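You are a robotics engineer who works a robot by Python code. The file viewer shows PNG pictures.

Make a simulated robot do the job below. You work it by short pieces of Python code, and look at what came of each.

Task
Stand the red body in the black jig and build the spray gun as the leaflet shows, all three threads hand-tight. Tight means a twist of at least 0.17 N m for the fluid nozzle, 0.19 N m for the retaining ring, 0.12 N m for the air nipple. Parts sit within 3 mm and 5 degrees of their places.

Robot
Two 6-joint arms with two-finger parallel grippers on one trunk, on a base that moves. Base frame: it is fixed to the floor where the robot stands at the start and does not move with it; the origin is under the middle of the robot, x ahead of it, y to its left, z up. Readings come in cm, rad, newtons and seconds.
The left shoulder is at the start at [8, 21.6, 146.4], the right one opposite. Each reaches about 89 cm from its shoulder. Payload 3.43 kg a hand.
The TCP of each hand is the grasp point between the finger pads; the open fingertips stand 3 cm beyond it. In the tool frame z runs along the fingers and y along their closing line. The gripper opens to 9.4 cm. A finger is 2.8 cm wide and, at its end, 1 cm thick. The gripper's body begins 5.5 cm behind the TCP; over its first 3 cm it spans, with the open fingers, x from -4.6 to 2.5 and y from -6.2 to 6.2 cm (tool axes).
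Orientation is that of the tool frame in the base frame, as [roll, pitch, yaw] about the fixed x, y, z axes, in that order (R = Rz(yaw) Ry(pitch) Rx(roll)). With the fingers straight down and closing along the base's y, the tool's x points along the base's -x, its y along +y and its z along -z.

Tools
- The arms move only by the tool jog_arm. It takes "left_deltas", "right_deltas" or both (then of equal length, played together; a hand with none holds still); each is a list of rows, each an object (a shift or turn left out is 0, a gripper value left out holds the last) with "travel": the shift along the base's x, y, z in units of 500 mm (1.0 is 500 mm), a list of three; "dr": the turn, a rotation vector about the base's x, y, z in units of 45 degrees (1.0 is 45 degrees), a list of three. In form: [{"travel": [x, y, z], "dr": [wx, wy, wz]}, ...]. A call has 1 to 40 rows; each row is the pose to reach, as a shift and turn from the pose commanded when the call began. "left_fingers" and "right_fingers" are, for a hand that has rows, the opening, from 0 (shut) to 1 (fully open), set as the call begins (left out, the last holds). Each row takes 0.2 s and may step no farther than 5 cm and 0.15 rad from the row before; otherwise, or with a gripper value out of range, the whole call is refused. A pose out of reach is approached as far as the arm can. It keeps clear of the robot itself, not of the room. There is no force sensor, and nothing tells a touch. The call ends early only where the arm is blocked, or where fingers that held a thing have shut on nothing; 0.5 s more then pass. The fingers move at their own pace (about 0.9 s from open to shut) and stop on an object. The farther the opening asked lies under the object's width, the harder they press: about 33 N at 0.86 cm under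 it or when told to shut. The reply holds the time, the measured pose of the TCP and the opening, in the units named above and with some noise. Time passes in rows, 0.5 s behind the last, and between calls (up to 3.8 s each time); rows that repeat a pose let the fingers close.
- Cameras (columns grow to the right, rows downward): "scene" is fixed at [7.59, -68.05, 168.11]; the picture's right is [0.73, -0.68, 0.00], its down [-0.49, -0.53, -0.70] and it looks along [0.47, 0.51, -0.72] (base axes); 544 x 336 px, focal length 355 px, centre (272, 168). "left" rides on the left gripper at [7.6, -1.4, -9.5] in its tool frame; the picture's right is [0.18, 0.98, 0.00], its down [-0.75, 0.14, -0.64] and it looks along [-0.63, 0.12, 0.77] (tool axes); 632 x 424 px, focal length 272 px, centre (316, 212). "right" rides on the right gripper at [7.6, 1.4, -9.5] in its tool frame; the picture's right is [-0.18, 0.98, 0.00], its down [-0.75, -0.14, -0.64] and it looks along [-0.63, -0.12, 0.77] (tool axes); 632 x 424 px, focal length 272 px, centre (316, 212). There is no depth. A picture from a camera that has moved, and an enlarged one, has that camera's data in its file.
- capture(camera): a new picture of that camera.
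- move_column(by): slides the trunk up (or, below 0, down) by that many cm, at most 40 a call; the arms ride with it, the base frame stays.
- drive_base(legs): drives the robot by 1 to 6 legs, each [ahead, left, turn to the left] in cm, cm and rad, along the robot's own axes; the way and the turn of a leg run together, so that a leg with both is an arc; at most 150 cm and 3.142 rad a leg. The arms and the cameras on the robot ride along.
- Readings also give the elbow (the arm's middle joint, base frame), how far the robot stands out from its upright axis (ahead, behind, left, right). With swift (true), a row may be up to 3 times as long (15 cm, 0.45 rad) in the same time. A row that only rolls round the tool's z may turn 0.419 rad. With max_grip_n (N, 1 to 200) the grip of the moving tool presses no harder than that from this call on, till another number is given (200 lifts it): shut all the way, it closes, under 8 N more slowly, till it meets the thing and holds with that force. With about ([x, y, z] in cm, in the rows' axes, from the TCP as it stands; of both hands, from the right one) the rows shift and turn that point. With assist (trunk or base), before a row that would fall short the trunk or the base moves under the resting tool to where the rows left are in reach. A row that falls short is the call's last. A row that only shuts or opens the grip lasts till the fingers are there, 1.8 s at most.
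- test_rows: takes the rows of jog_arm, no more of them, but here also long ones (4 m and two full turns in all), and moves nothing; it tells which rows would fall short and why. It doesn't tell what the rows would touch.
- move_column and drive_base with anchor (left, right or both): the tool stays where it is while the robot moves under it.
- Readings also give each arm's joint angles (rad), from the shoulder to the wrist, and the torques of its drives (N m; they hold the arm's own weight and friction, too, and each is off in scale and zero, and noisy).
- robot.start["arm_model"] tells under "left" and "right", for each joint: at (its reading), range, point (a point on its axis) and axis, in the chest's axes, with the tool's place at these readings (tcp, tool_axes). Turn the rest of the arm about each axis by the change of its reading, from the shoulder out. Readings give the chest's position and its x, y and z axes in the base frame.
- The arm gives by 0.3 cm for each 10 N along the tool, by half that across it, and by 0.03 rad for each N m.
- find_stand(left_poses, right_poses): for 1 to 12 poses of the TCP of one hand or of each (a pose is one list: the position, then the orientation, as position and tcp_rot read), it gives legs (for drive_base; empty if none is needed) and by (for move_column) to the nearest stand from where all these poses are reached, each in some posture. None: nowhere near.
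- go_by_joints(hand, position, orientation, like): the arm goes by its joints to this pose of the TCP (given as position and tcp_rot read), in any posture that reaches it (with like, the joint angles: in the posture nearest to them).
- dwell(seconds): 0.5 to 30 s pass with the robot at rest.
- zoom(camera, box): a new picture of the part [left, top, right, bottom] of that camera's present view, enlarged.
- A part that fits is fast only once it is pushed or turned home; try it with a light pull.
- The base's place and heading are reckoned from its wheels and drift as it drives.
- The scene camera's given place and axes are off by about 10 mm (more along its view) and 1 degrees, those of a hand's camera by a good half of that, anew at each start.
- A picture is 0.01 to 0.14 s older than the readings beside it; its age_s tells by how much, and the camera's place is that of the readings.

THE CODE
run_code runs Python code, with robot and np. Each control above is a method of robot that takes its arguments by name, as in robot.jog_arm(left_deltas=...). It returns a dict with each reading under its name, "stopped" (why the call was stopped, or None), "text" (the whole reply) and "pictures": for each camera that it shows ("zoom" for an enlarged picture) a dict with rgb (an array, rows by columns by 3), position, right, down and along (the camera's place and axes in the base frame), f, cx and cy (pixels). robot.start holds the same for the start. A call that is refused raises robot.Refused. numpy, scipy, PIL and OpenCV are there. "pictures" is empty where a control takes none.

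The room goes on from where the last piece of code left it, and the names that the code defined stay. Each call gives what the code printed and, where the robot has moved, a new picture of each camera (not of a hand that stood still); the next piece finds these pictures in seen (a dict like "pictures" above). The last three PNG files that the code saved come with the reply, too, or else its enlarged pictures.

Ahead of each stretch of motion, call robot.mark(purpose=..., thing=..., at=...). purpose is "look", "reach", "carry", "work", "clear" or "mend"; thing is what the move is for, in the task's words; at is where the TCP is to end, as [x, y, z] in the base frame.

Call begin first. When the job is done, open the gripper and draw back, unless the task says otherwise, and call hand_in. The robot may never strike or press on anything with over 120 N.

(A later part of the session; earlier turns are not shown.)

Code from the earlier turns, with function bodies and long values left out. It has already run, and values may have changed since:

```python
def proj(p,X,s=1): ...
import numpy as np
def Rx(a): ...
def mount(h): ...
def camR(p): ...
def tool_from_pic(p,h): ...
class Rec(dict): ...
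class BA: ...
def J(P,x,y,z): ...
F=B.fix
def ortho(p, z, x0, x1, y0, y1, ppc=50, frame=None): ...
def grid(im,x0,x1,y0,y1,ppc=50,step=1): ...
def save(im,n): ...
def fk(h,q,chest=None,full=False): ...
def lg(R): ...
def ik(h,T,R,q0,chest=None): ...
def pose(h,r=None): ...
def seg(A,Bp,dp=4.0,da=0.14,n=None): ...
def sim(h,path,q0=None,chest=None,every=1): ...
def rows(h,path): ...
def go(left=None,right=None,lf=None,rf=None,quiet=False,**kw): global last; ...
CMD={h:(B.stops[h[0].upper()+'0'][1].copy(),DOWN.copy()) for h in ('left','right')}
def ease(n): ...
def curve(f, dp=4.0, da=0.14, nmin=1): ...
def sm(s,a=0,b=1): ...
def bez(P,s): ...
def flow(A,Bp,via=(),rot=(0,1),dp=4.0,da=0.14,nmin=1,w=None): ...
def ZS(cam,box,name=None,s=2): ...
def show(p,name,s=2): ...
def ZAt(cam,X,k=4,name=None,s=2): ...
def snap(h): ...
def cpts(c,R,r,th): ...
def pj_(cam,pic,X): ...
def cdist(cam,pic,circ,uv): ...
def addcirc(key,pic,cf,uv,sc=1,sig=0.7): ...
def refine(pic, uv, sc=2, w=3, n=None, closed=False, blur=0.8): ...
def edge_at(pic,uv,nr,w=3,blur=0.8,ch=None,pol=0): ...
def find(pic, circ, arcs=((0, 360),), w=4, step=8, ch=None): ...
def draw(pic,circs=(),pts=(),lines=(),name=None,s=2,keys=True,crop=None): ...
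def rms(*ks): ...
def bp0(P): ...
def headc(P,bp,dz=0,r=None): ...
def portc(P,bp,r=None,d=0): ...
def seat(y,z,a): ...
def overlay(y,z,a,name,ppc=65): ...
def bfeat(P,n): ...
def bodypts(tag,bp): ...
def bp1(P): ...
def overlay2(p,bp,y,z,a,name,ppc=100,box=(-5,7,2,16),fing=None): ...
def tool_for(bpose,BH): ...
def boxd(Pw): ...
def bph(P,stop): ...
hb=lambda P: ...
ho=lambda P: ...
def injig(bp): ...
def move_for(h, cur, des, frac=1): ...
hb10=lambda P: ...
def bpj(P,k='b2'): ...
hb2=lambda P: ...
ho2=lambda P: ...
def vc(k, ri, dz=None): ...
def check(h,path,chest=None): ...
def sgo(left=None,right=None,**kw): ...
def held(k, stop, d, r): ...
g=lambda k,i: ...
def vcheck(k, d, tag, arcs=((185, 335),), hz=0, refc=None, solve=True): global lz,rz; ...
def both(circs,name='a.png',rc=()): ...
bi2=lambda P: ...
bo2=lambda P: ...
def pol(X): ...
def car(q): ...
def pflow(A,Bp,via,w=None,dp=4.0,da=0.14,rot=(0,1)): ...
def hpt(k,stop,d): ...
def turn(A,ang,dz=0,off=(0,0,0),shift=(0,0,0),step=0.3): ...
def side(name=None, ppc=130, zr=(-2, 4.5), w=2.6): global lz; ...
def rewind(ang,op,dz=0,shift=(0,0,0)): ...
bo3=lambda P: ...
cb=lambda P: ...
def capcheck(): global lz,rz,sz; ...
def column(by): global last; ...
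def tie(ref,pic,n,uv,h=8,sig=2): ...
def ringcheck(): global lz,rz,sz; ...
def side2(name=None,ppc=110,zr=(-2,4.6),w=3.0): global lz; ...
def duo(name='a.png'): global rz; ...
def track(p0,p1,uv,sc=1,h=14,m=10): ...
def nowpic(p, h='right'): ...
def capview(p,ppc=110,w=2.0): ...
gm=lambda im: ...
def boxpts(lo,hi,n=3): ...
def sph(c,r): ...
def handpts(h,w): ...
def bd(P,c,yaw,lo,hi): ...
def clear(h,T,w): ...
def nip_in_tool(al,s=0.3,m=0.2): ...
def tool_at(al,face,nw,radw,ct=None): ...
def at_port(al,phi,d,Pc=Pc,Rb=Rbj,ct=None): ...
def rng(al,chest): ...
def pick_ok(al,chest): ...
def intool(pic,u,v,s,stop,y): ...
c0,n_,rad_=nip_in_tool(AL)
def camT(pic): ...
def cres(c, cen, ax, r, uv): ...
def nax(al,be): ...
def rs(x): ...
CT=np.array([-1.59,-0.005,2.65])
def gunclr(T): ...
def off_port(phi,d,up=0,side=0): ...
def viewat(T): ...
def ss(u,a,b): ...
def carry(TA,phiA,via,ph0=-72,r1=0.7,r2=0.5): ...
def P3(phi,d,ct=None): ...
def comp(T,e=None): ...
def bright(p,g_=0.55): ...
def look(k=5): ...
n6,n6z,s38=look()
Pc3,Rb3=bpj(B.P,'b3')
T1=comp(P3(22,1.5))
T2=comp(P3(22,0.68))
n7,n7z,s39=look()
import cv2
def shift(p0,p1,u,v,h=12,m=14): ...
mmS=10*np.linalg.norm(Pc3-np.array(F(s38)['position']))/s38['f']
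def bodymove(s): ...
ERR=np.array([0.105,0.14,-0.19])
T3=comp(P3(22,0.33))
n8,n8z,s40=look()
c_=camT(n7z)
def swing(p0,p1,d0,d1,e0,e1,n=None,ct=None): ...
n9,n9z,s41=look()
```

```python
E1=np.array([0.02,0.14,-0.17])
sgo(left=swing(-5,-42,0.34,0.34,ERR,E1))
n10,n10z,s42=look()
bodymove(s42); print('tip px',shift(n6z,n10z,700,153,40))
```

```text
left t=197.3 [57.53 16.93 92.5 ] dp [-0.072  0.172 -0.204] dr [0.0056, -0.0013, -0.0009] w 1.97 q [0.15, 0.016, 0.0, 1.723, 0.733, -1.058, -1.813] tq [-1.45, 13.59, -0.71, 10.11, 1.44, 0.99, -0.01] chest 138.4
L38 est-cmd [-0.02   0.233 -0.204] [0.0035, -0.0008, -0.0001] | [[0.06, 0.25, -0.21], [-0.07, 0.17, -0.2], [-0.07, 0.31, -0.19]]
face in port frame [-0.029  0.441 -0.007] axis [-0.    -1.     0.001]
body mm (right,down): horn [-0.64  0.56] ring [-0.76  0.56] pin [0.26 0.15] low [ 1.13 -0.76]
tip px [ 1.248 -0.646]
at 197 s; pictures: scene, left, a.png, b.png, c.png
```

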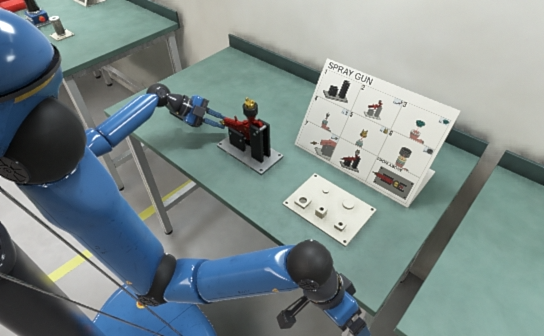

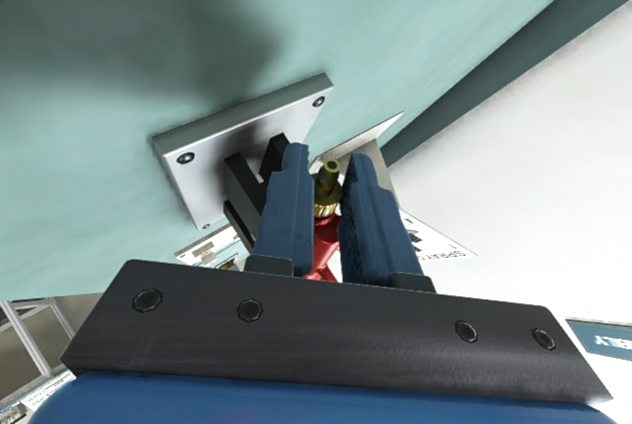

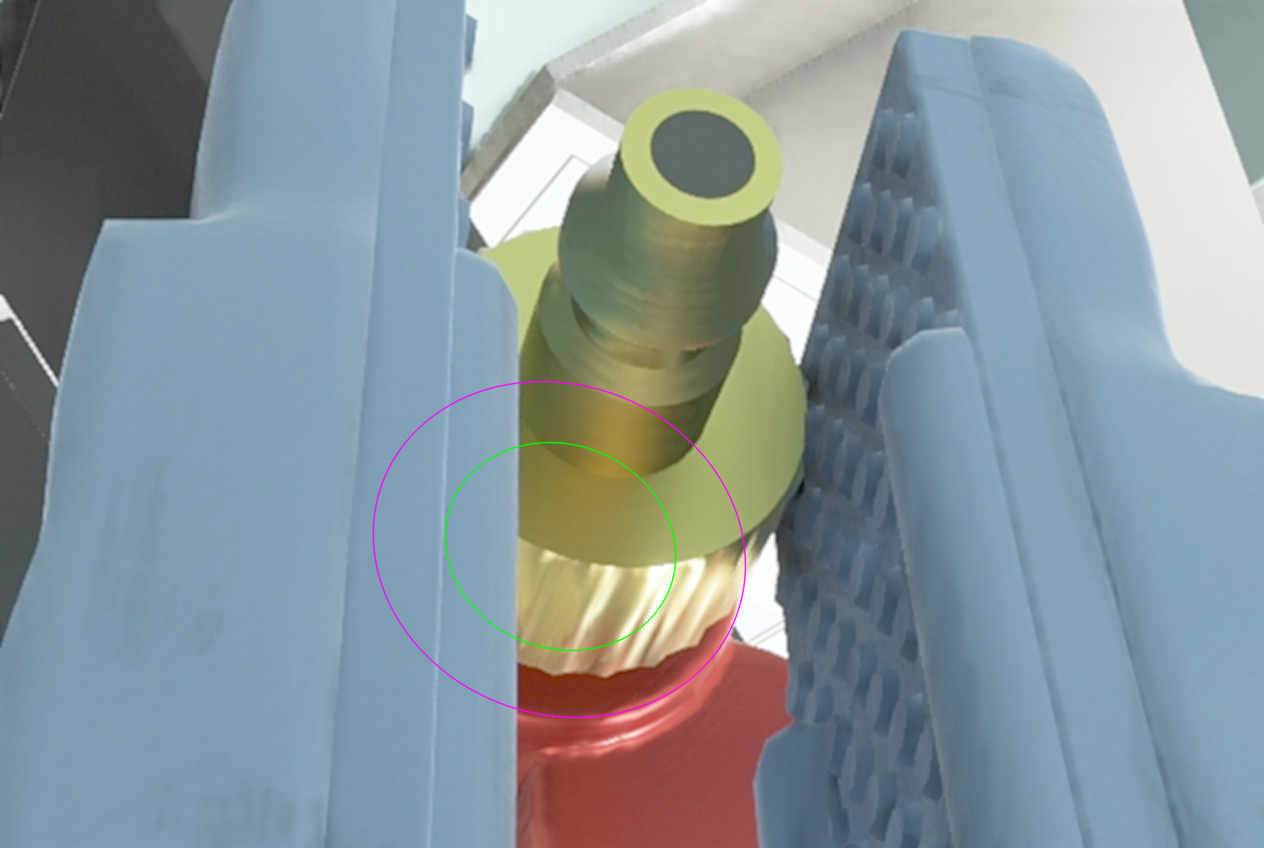

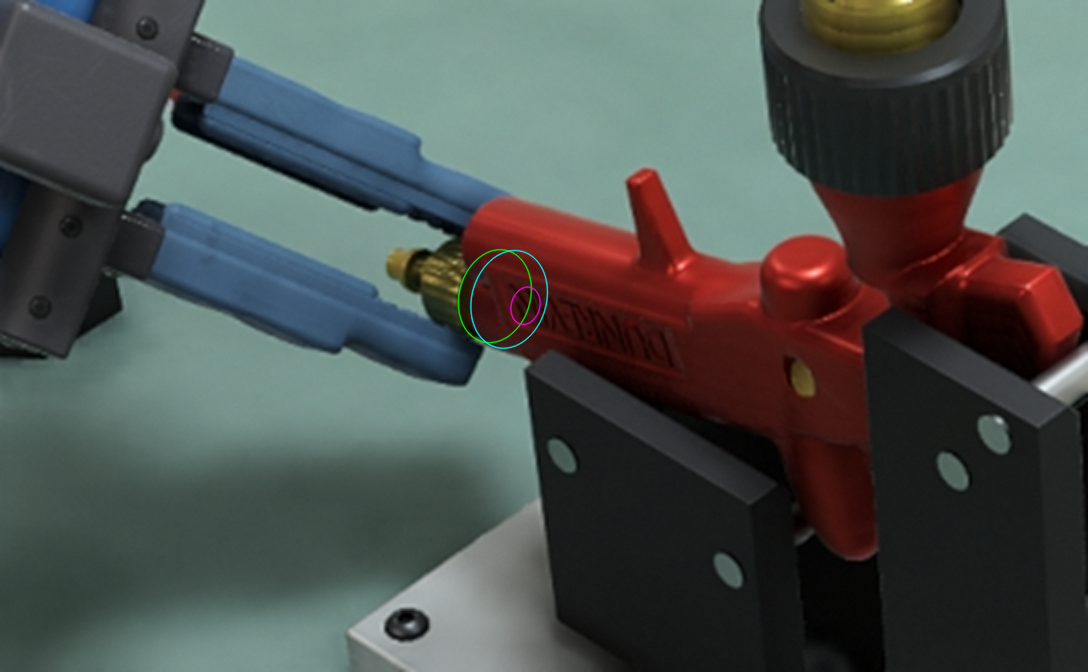

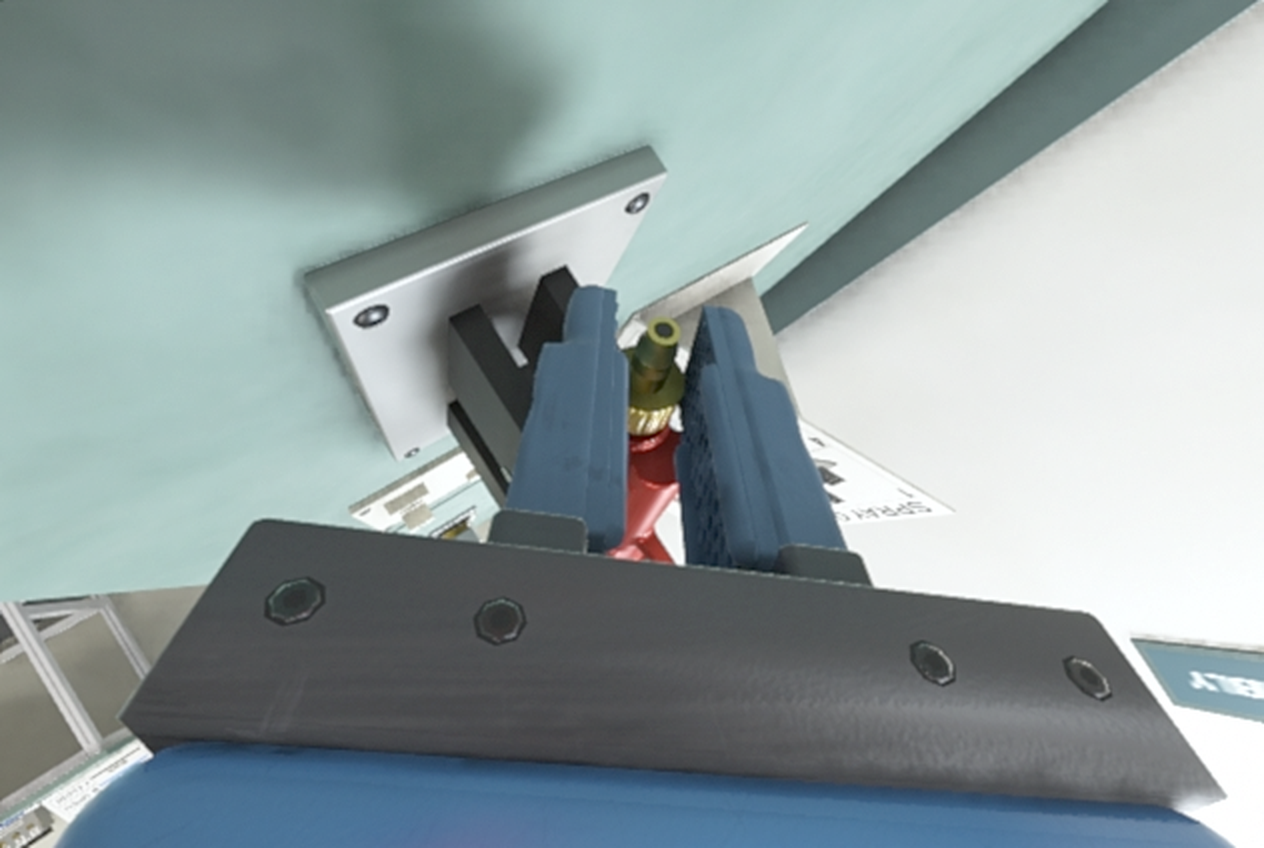

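```python
E2=np.array([0.0,0.14,-0.17])
sgo(left=swing(-42,-70,0.34,0.335,E1,E2,n=5))
n11,n11z,s43=look()
bodymove(s43); print('tip px',shift(n6z,n11z,700,153,40))
s44=ZS('scene',[140,80,260,154],'c.png',2)
```

```text
left t=198.8 [57.1  16.83 91.79] dp [-0.065  0.306 -0.226] dr [0.0006, 0.0013, 0.0035] w 1.97 q [0.087, -0.122, 0.0, 1.616, 1.276, -0.483, -2.534] tq [-1.22, 11.08, -0.83, 9.68, 0.69, 0.22, 0.03] chest 138.4
L39 est-cmd [-0.054  0.257 -0.247] [0.001, 0.0008, 0.0032] | [[-0.01, 0.22, -0.25], [-0.06, 0.31, -0.23], [-0.12, 0.23, -0.29]]
face in port frame [-0.032  0.476 -0.038] axis [ 0.003 -1.     0.003]
body mm (right,down): horn [-0.    0.24] ring [-0.03  0.  ] pin [0.51 0.22] low [ 0.54 -0.15]
tip px [ 1.982 -1.451]
at 199 s; pictures: scene, left, a.png, b.png, c.png
```

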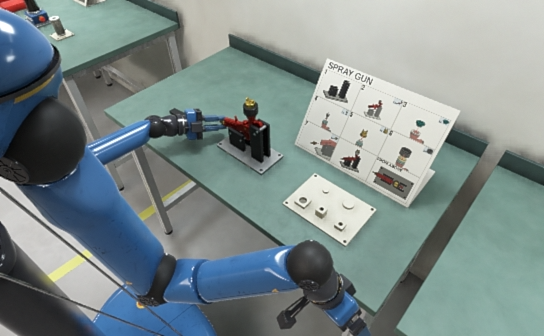

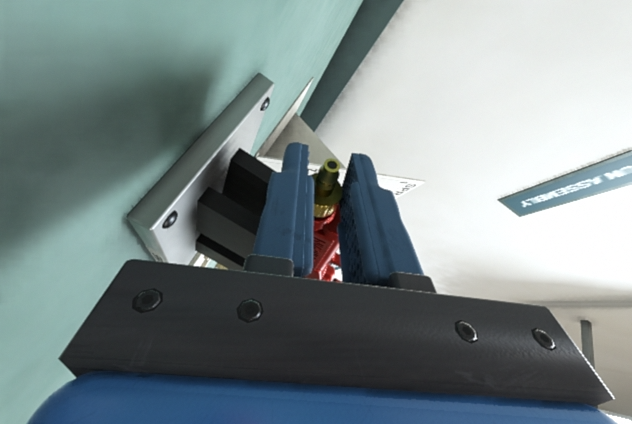

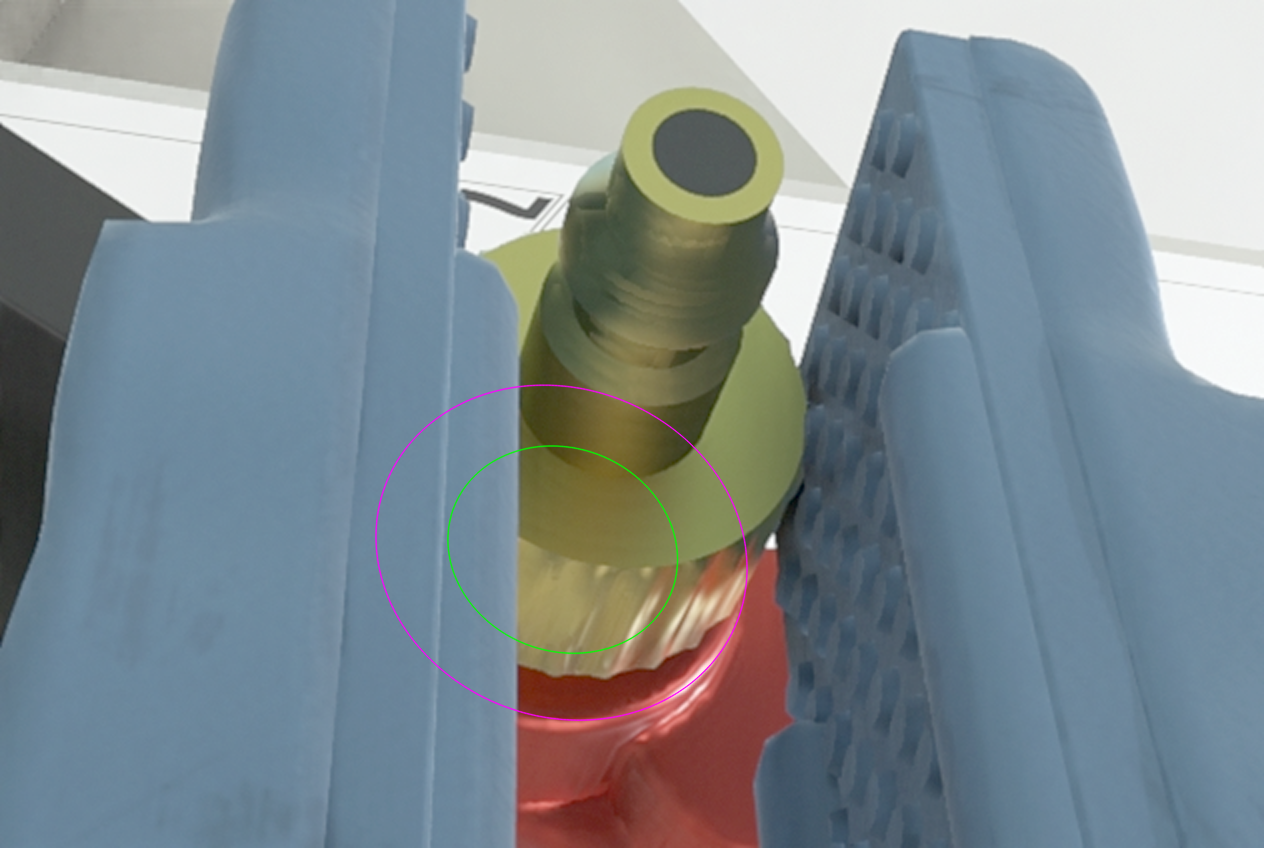

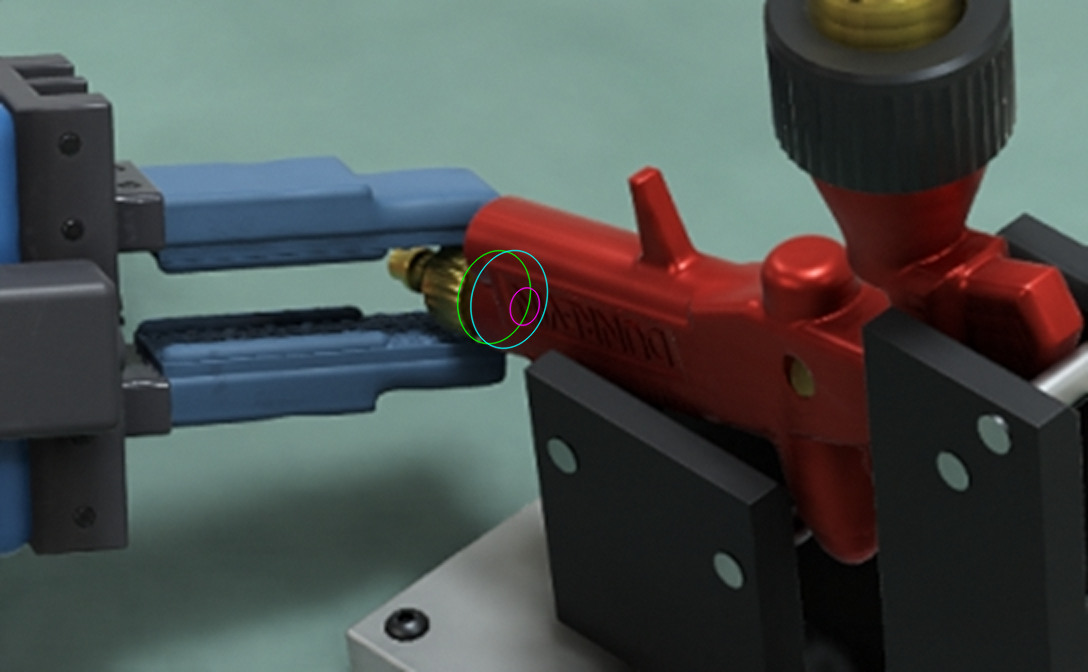

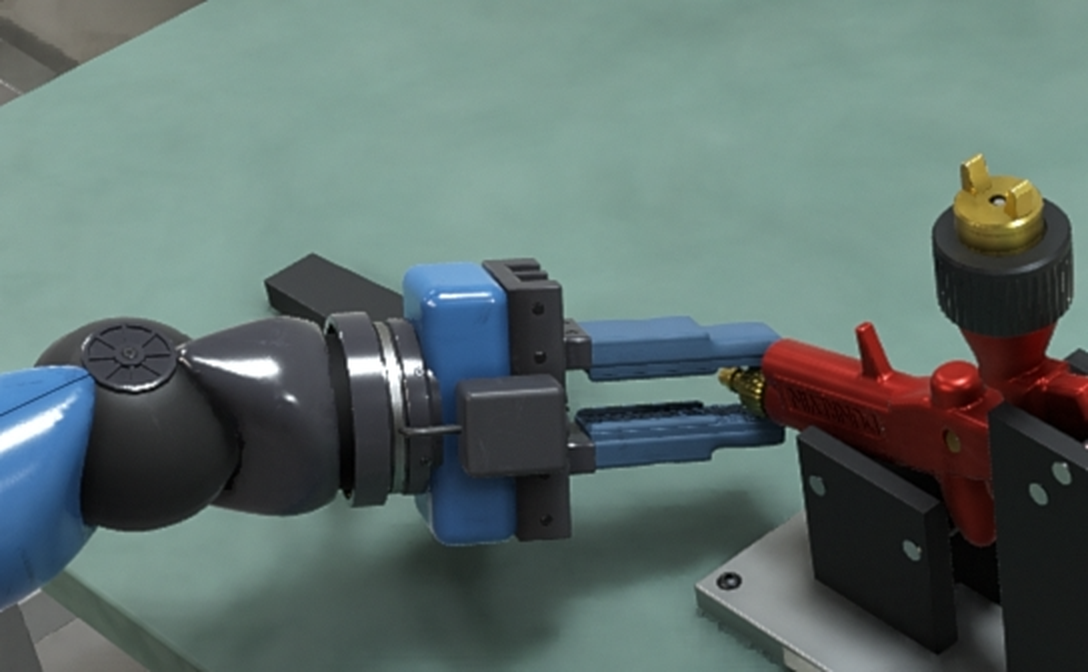

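```python
sgo(left=swing(-70,-70,0.335,0.66,E2,E2,n=2))
n12,n12z,s45=look()
bodymove(s45); print('tip px',shift(n11z,n12z,703,153,40),'body px',shift(n11z,n12z,610,770,22,20))
print('scene nipple',shift(s43,s45,402,265,9)*mmS,'horn',shift(s43,s45,648,185)*mmS)
```

```text
left t=199.5 [57.11 16.88 91.77] dp [-0.019  0.043 -0.166] dr [0.0013, 0.0002, 0.0009] w 1.97 q [0.093, -0.12, 0.0, 1.614, 1.285, -0.49, -2.545] tq [1.01, 8.52, -0.84, 7.72, 0.3, 0.81, -0.02] chest 138.43
L40 est-cmd [-0.005 -0.027 -0.164] [0.0016, -0.0004, 0.0004] | [[0.06, -0.15, -0.18], [-0.02, 0.04, -0.17], [-0.11, 0.08, -0.13]]
face in port frame [-0.023  0.497 -0.029] axis [ 0.    -1.     0.002]
body mm (right,down): horn [-0.1   0.15] ring [-0.07 -0.04] pin [0.32 0.24] low [ 0.22 -0.14]
tip px [0.107 0.014] body px [0.521 0.087]
scene nipple [-0.158 -0.168] horn [-0.016 -0.087]
at 200 s; pictures: scene, a.png, b.png, c.png
```

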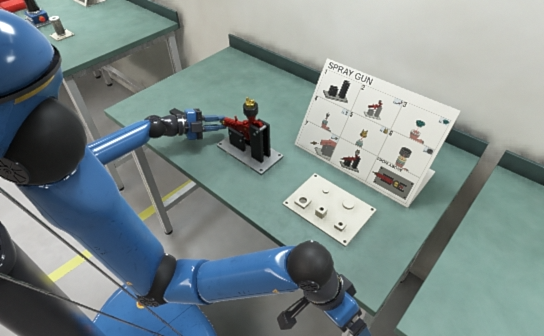

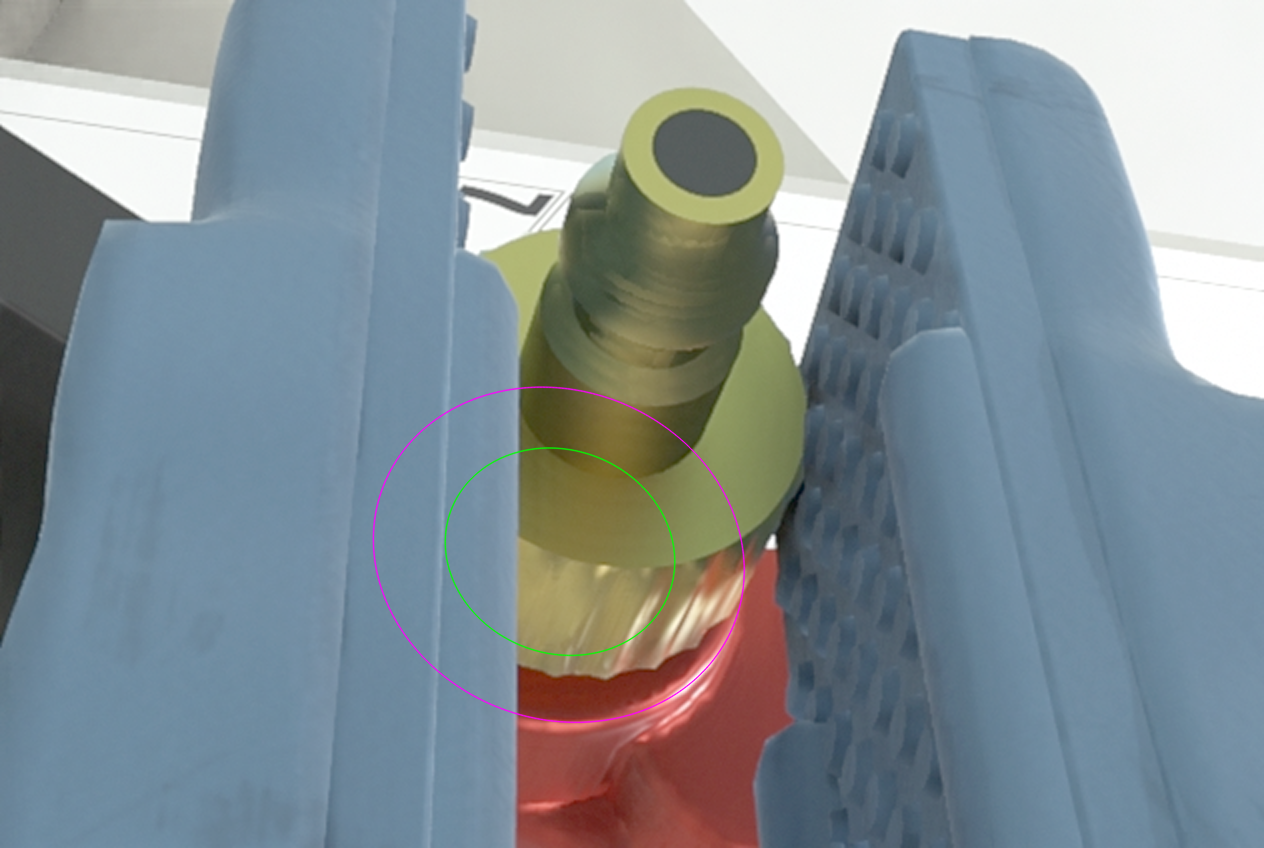

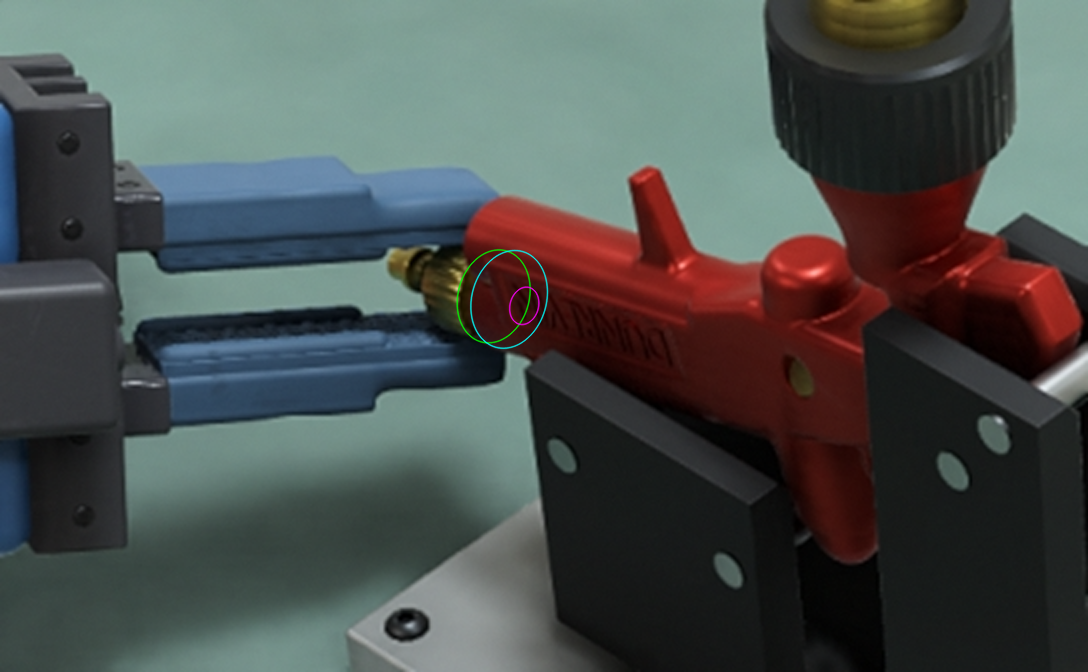

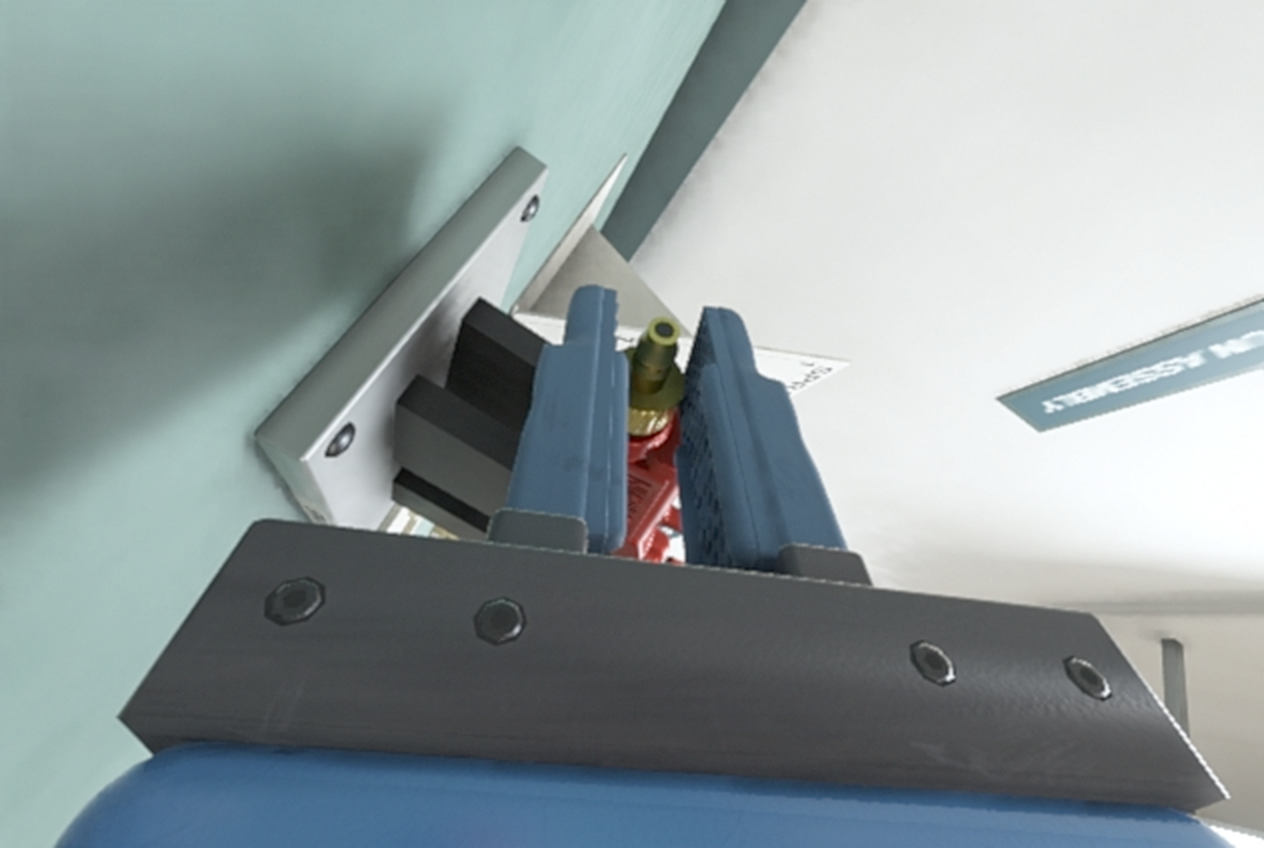

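```python
sgo(left=swing(-70,-70,0.66,0.5,E2,E2,n=1),lf=2.8)
n13,n13z,s46=look()
bodymove(s46); print('tip px',shift(n11z,n13z,703,153,40,30),'body px',shift(n11z,n13z,610,770,22,20))
print('scene nipple',shift(s43,s46,402,265,9)*mmS,'horn',shift(s43,s46,648,185)*mmS)
```

```text
left t=200.4 [57.24 16.82 91.71] dp [ 0.094  0.137 -0.266] dr [0.0013, 0.0002, 0.0009] w 2.78 q [0.089, -0.119, 0.0, 1.613, 1.285, -0.487, -2.543] tq [-0.33, 9.24, -0.73, 8.94, 0.51, 0.48, 0.07] chest 138.39
L41 est-cmd [ 0.098  0.085 -0.237] [0.001, -0.0006, 0.0007] | [[0.1, 0.05, -0.23], [0.09, 0.14, -0.27], [0.1, 0.05, -0.19]]
face in port frame [ 0.093  0.452 -0.073] axis [ 0.001 -1.     0.003]
body mm (right,down): horn [-0.13  0.16] ring [-0.07 -0.05] pin [0.33 0.26] low [ 0.2  -0.13]
tip px [2.077 8.704] body px [1.995 8.275]
scene nipple [-0.33   0.085] horn [-0.044 -0.078]
at 200 s; pictures: scene, left, a.png, b.png, c.png
```

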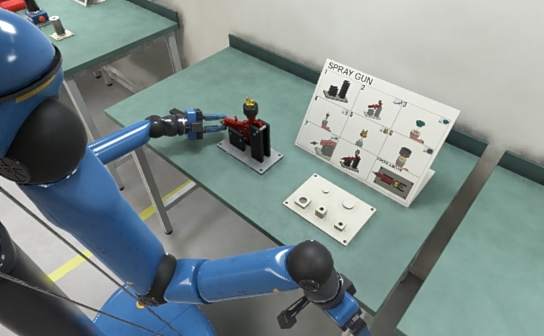

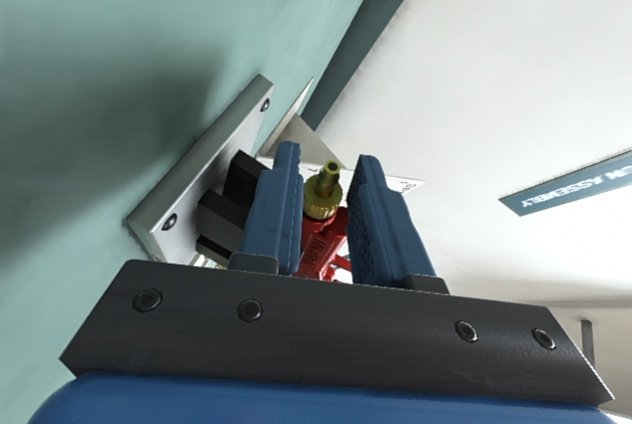

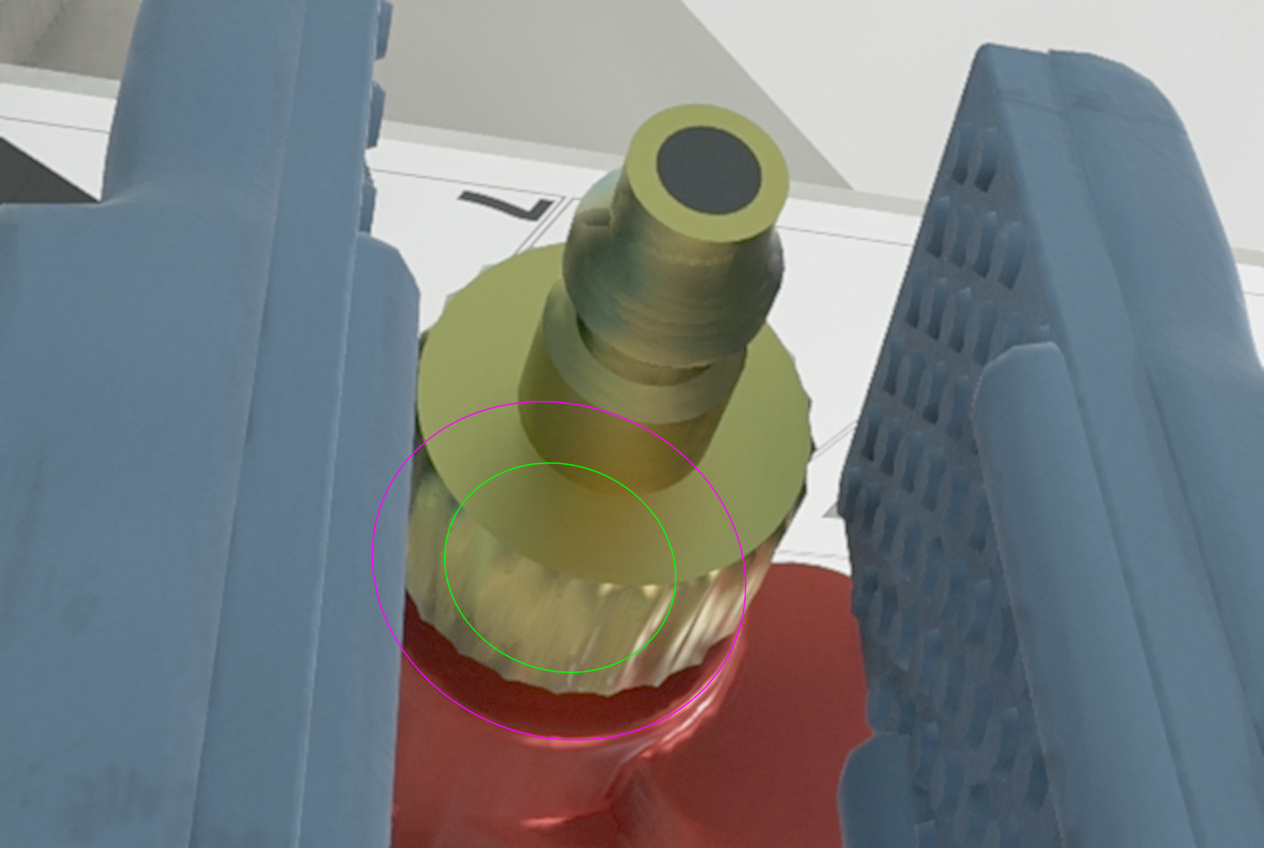

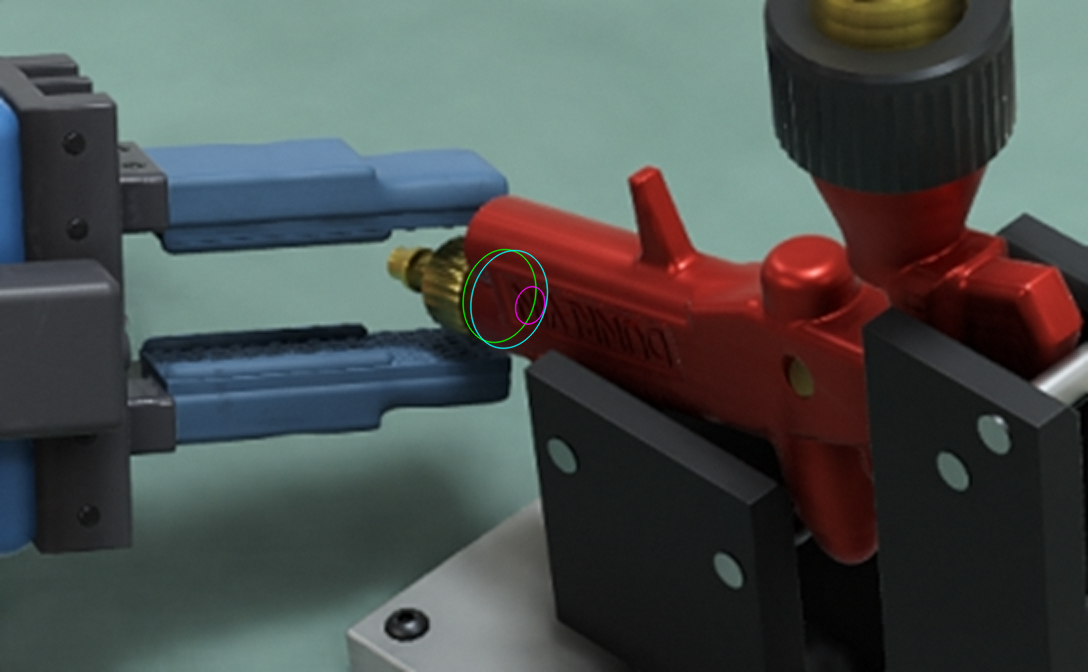

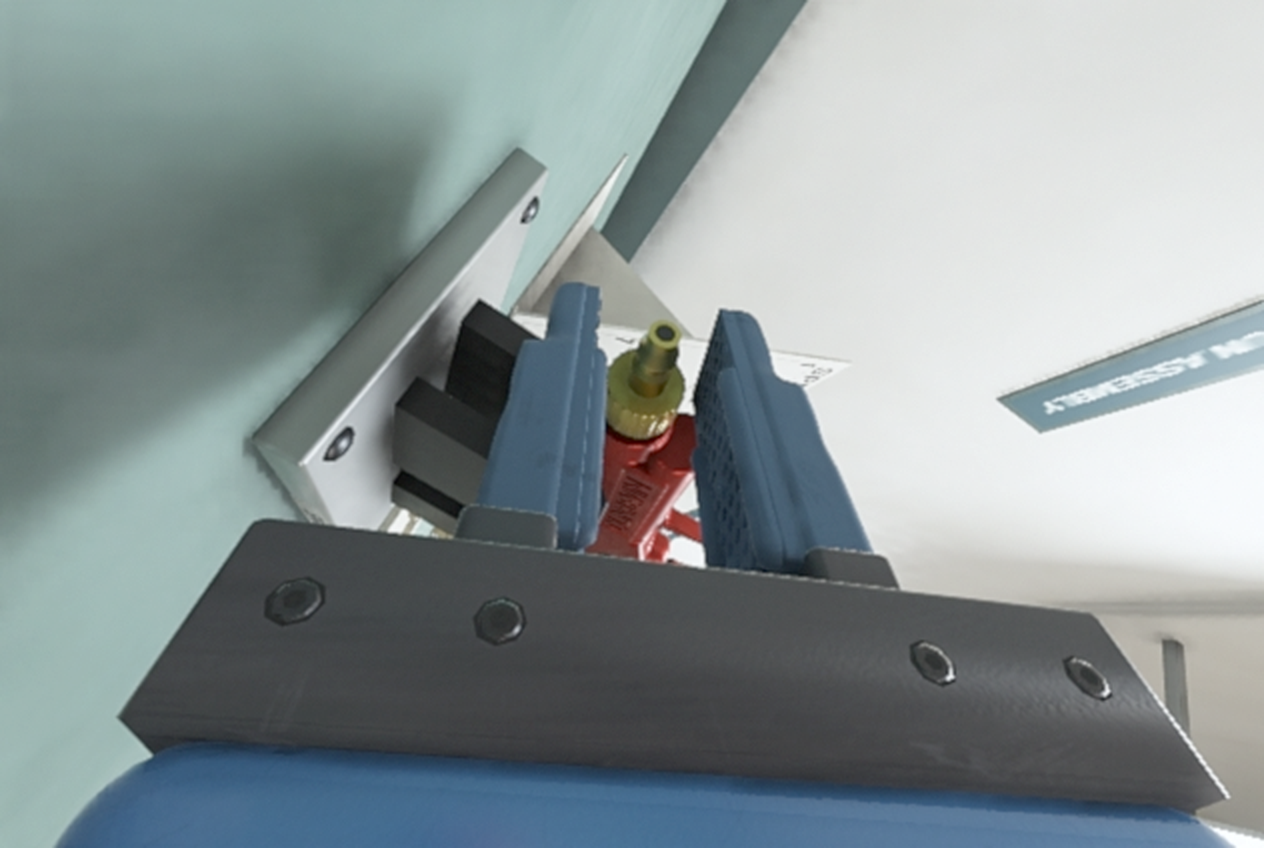

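```python
PH0,PH1=24,-71
def eprof(ph,fw):
    if fw: return np.array([np.interp(ph,[-71,-42,0,24],[0.07,0.02,0.02,0.11]),0.125,np.interp(ph,[-71,0],[-0.225,-0.2])])
    return np.array([np.interp(ph,[-71,24],[0.07,0.11]),0.125,np.interp(ph,[-71,0],[-0.225,-0.2])])
def arc(p0,p1,d0,d1,mx=8.3):
    n=3
    while True:
        w=np.minimum(1,np.minimum(np.arange(n)+0.8,np.arange(n)[::-1]+0.8)/2.6); u=np.cumsum(w)/w.sum()
        if abs(p1-p0)*w.max()/w.sum()<=mx: break
        n+=1
    return [comp(P3(p0+(p1-p0)*x,d0+(d1-d0)*x),eprof(p0+(p1-p0)*x,p1<p0)) for x in u]
sgo(left=arc(-70,PH0,0.5,0.47))
n14,n14z,s47=look()
bodymove(s47); print('tip px',shift(n6z,n14z,700,153,40,30))
```

```text
left t=203.5 [59.39 17.23 92.72] dp [ 0.004  0.04  -0.271] dr [-0.0021, -0.0014, -0.0002] w 2.78 q [0.154, 0.73, 0.0, 0.749, 0.674, -1.902, -1.487] tq [-0.29, 23.17, -0.93, 7.34, 0.64, -0.09, 0.1] chest 138.39
L42 est-cmd [ 0.061  0.055 -0.2  ] [-0.002, -0.003, 0.0011] | [[0.11, 0.02, -0.14], [0.0, 0.04, -0.27], [0.07, 0.14, -0.17]]
face in port frame [-0.051  0.397 -0.002] axis [ 0.    -1.     0.006]
body mm (right,down): horn [-0.11  0.09] ring [-0.08 -0.06] pin [-0.03  0.06] low [ 0.19 -0.14]
tip px [6.435 6.379]
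at 204 s; pictures: scene, left, a.png, b.png, c.png
```

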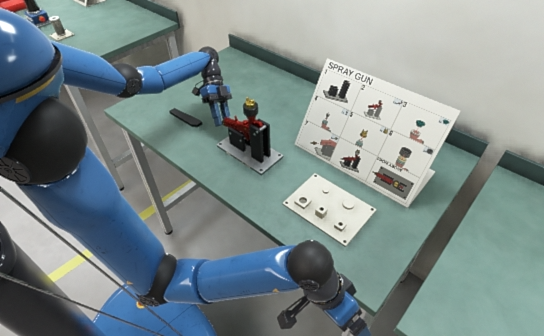

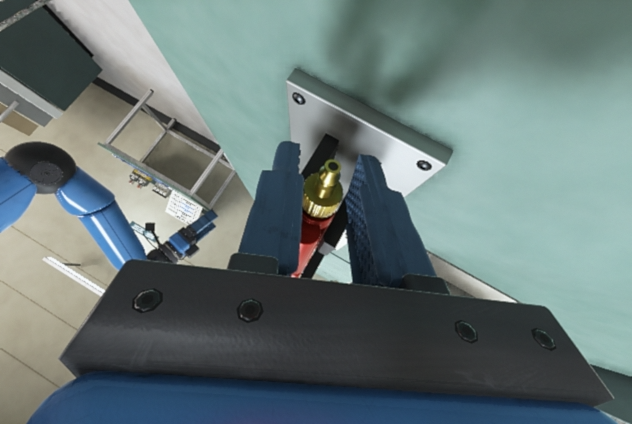

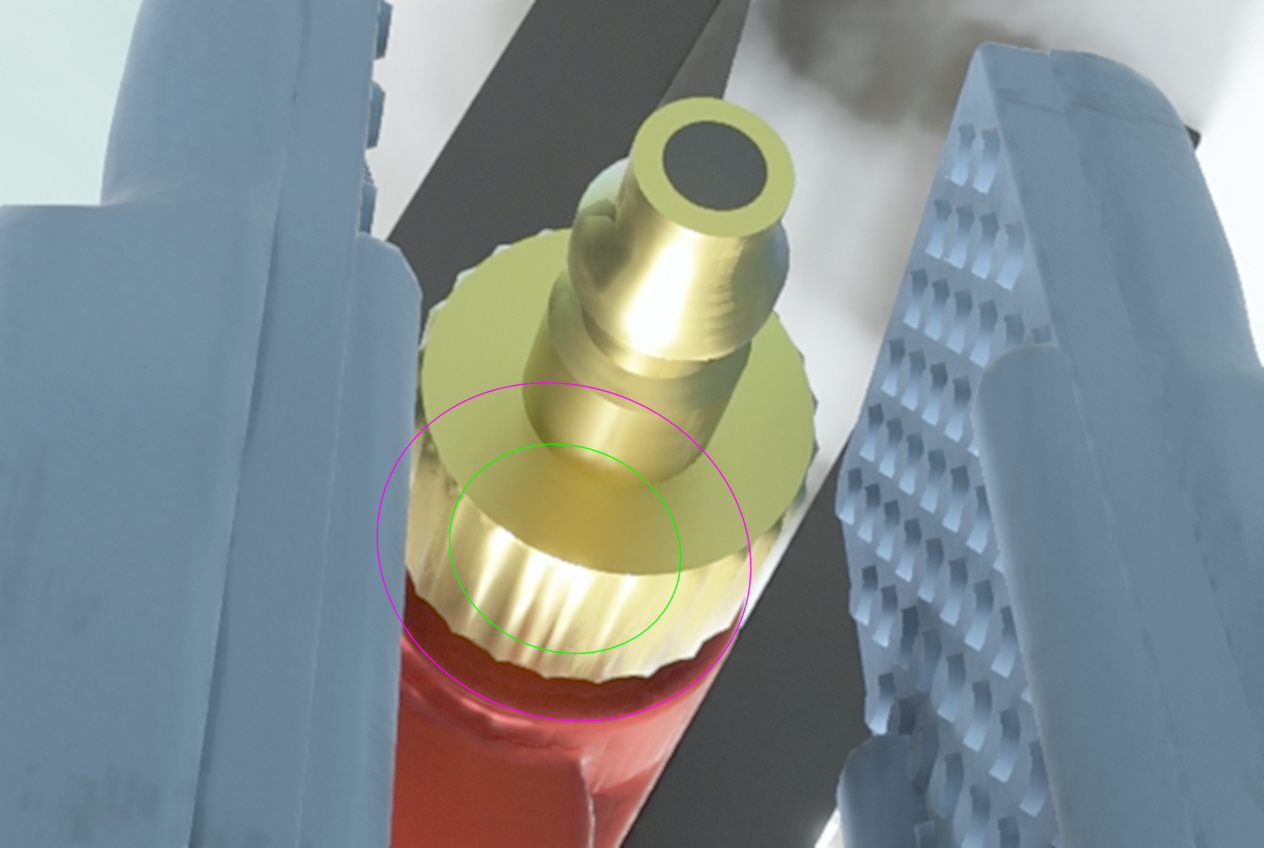

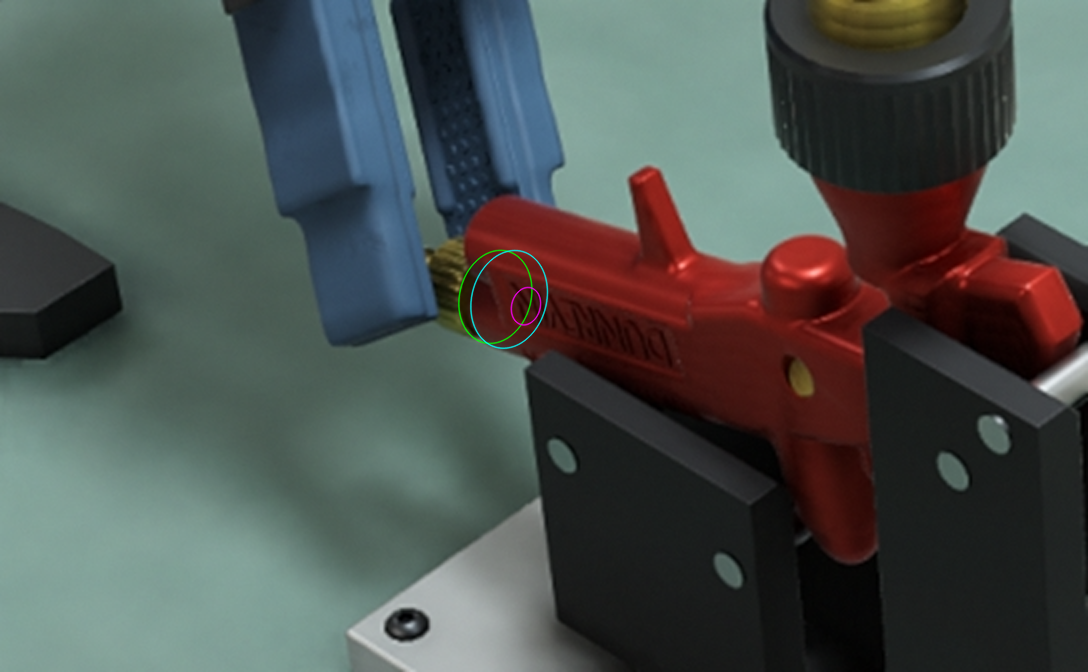

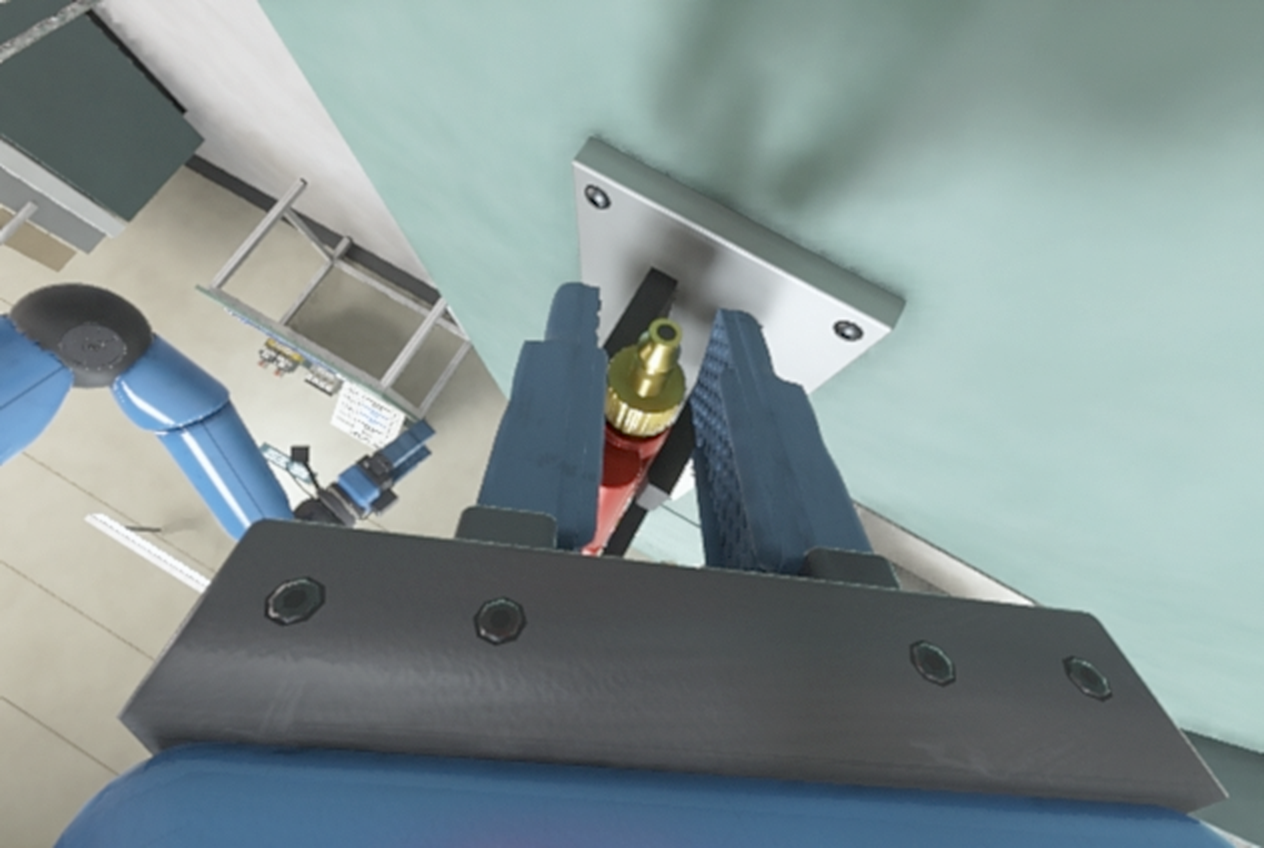

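```python
def eprof(ph,fw):
    y=np.interp(ph,[-71,0,24],[0.11,0.11,0.07]); z=np.interp(ph,[-71,0],[-0.225,-0.2])
    if fw: return np.array([np.interp(ph,[-71,-42,0,24],[0.07,0.02,0.02,0.07]),y,z])
    return np.array([0.07,y,z])
sgo(left=[CMD['left']],lf=0,max_grip_n=12)
zA=ZS('left',[262,150,388,234.5],None,2)
sgo(left=arc(PH0,PH1,0.41,0.36)); TOT=92+95
n15,n15z,s48=look(); show(bright(zA),'c.png',2)
bodymove(s48); print('tip px',shift(n11z,n15z,703,153,40,30),'body px',shift(n11z,n15z,610,770,22,20))
print('scene nipple',shift(s43,s48,402,265,9)*mmS,'horn',shift(s43,s48,648,185)*mmS)
```

```text
left t=205.3 [59.45 17.2  92.89] dp [ 0.064  0.01  -0.101] dr [0.0001, -0.0015, -0.0006] w 1.99 q [0.154, 0.731, 0.0, 0.744, 0.67, -1.901, -1.489] tq [-0.37, 25.67, -0.76, 7.54, 1.14, -0.08, 0.08] chest 138.39
left t=208.5 [57.15 16.82 91.78] dp [ 0.068  0.25  -0.257] dr [0.0005, 0.0009, 0.0063] w 1.99 q [0.082, -0.124, 0.0, 1.609, 1.319, -0.466, -2.583] tq [-0.88, 11.14, -0.77, 10.3, 0.92, 0.33, 0.01] chest 138.51
L43 est-cmd [ 0.121  0.218 -0.237] [0.0008, 0.0007, 0.0055] | [[0.19, 0.24, -0.25], [0.07, 0.25, -0.26], [0.09, 0.11, -0.18]]
face in port frame [0.077 0.469 0.021] axis [ 0.006 -1.     0.003]
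body mm (right,down): horn [0.05 0.26] ring [0.03 0.09] pin [0.6  0.16] low [ 0.89 -0.18]
tip px [-1.768  7.664] body px [0.076 4.965]
scene nipple [0.42  0.116] horn [0.051 0.015]
at 208 s; pictures: scene, left, a.png, b.png, c.png
```

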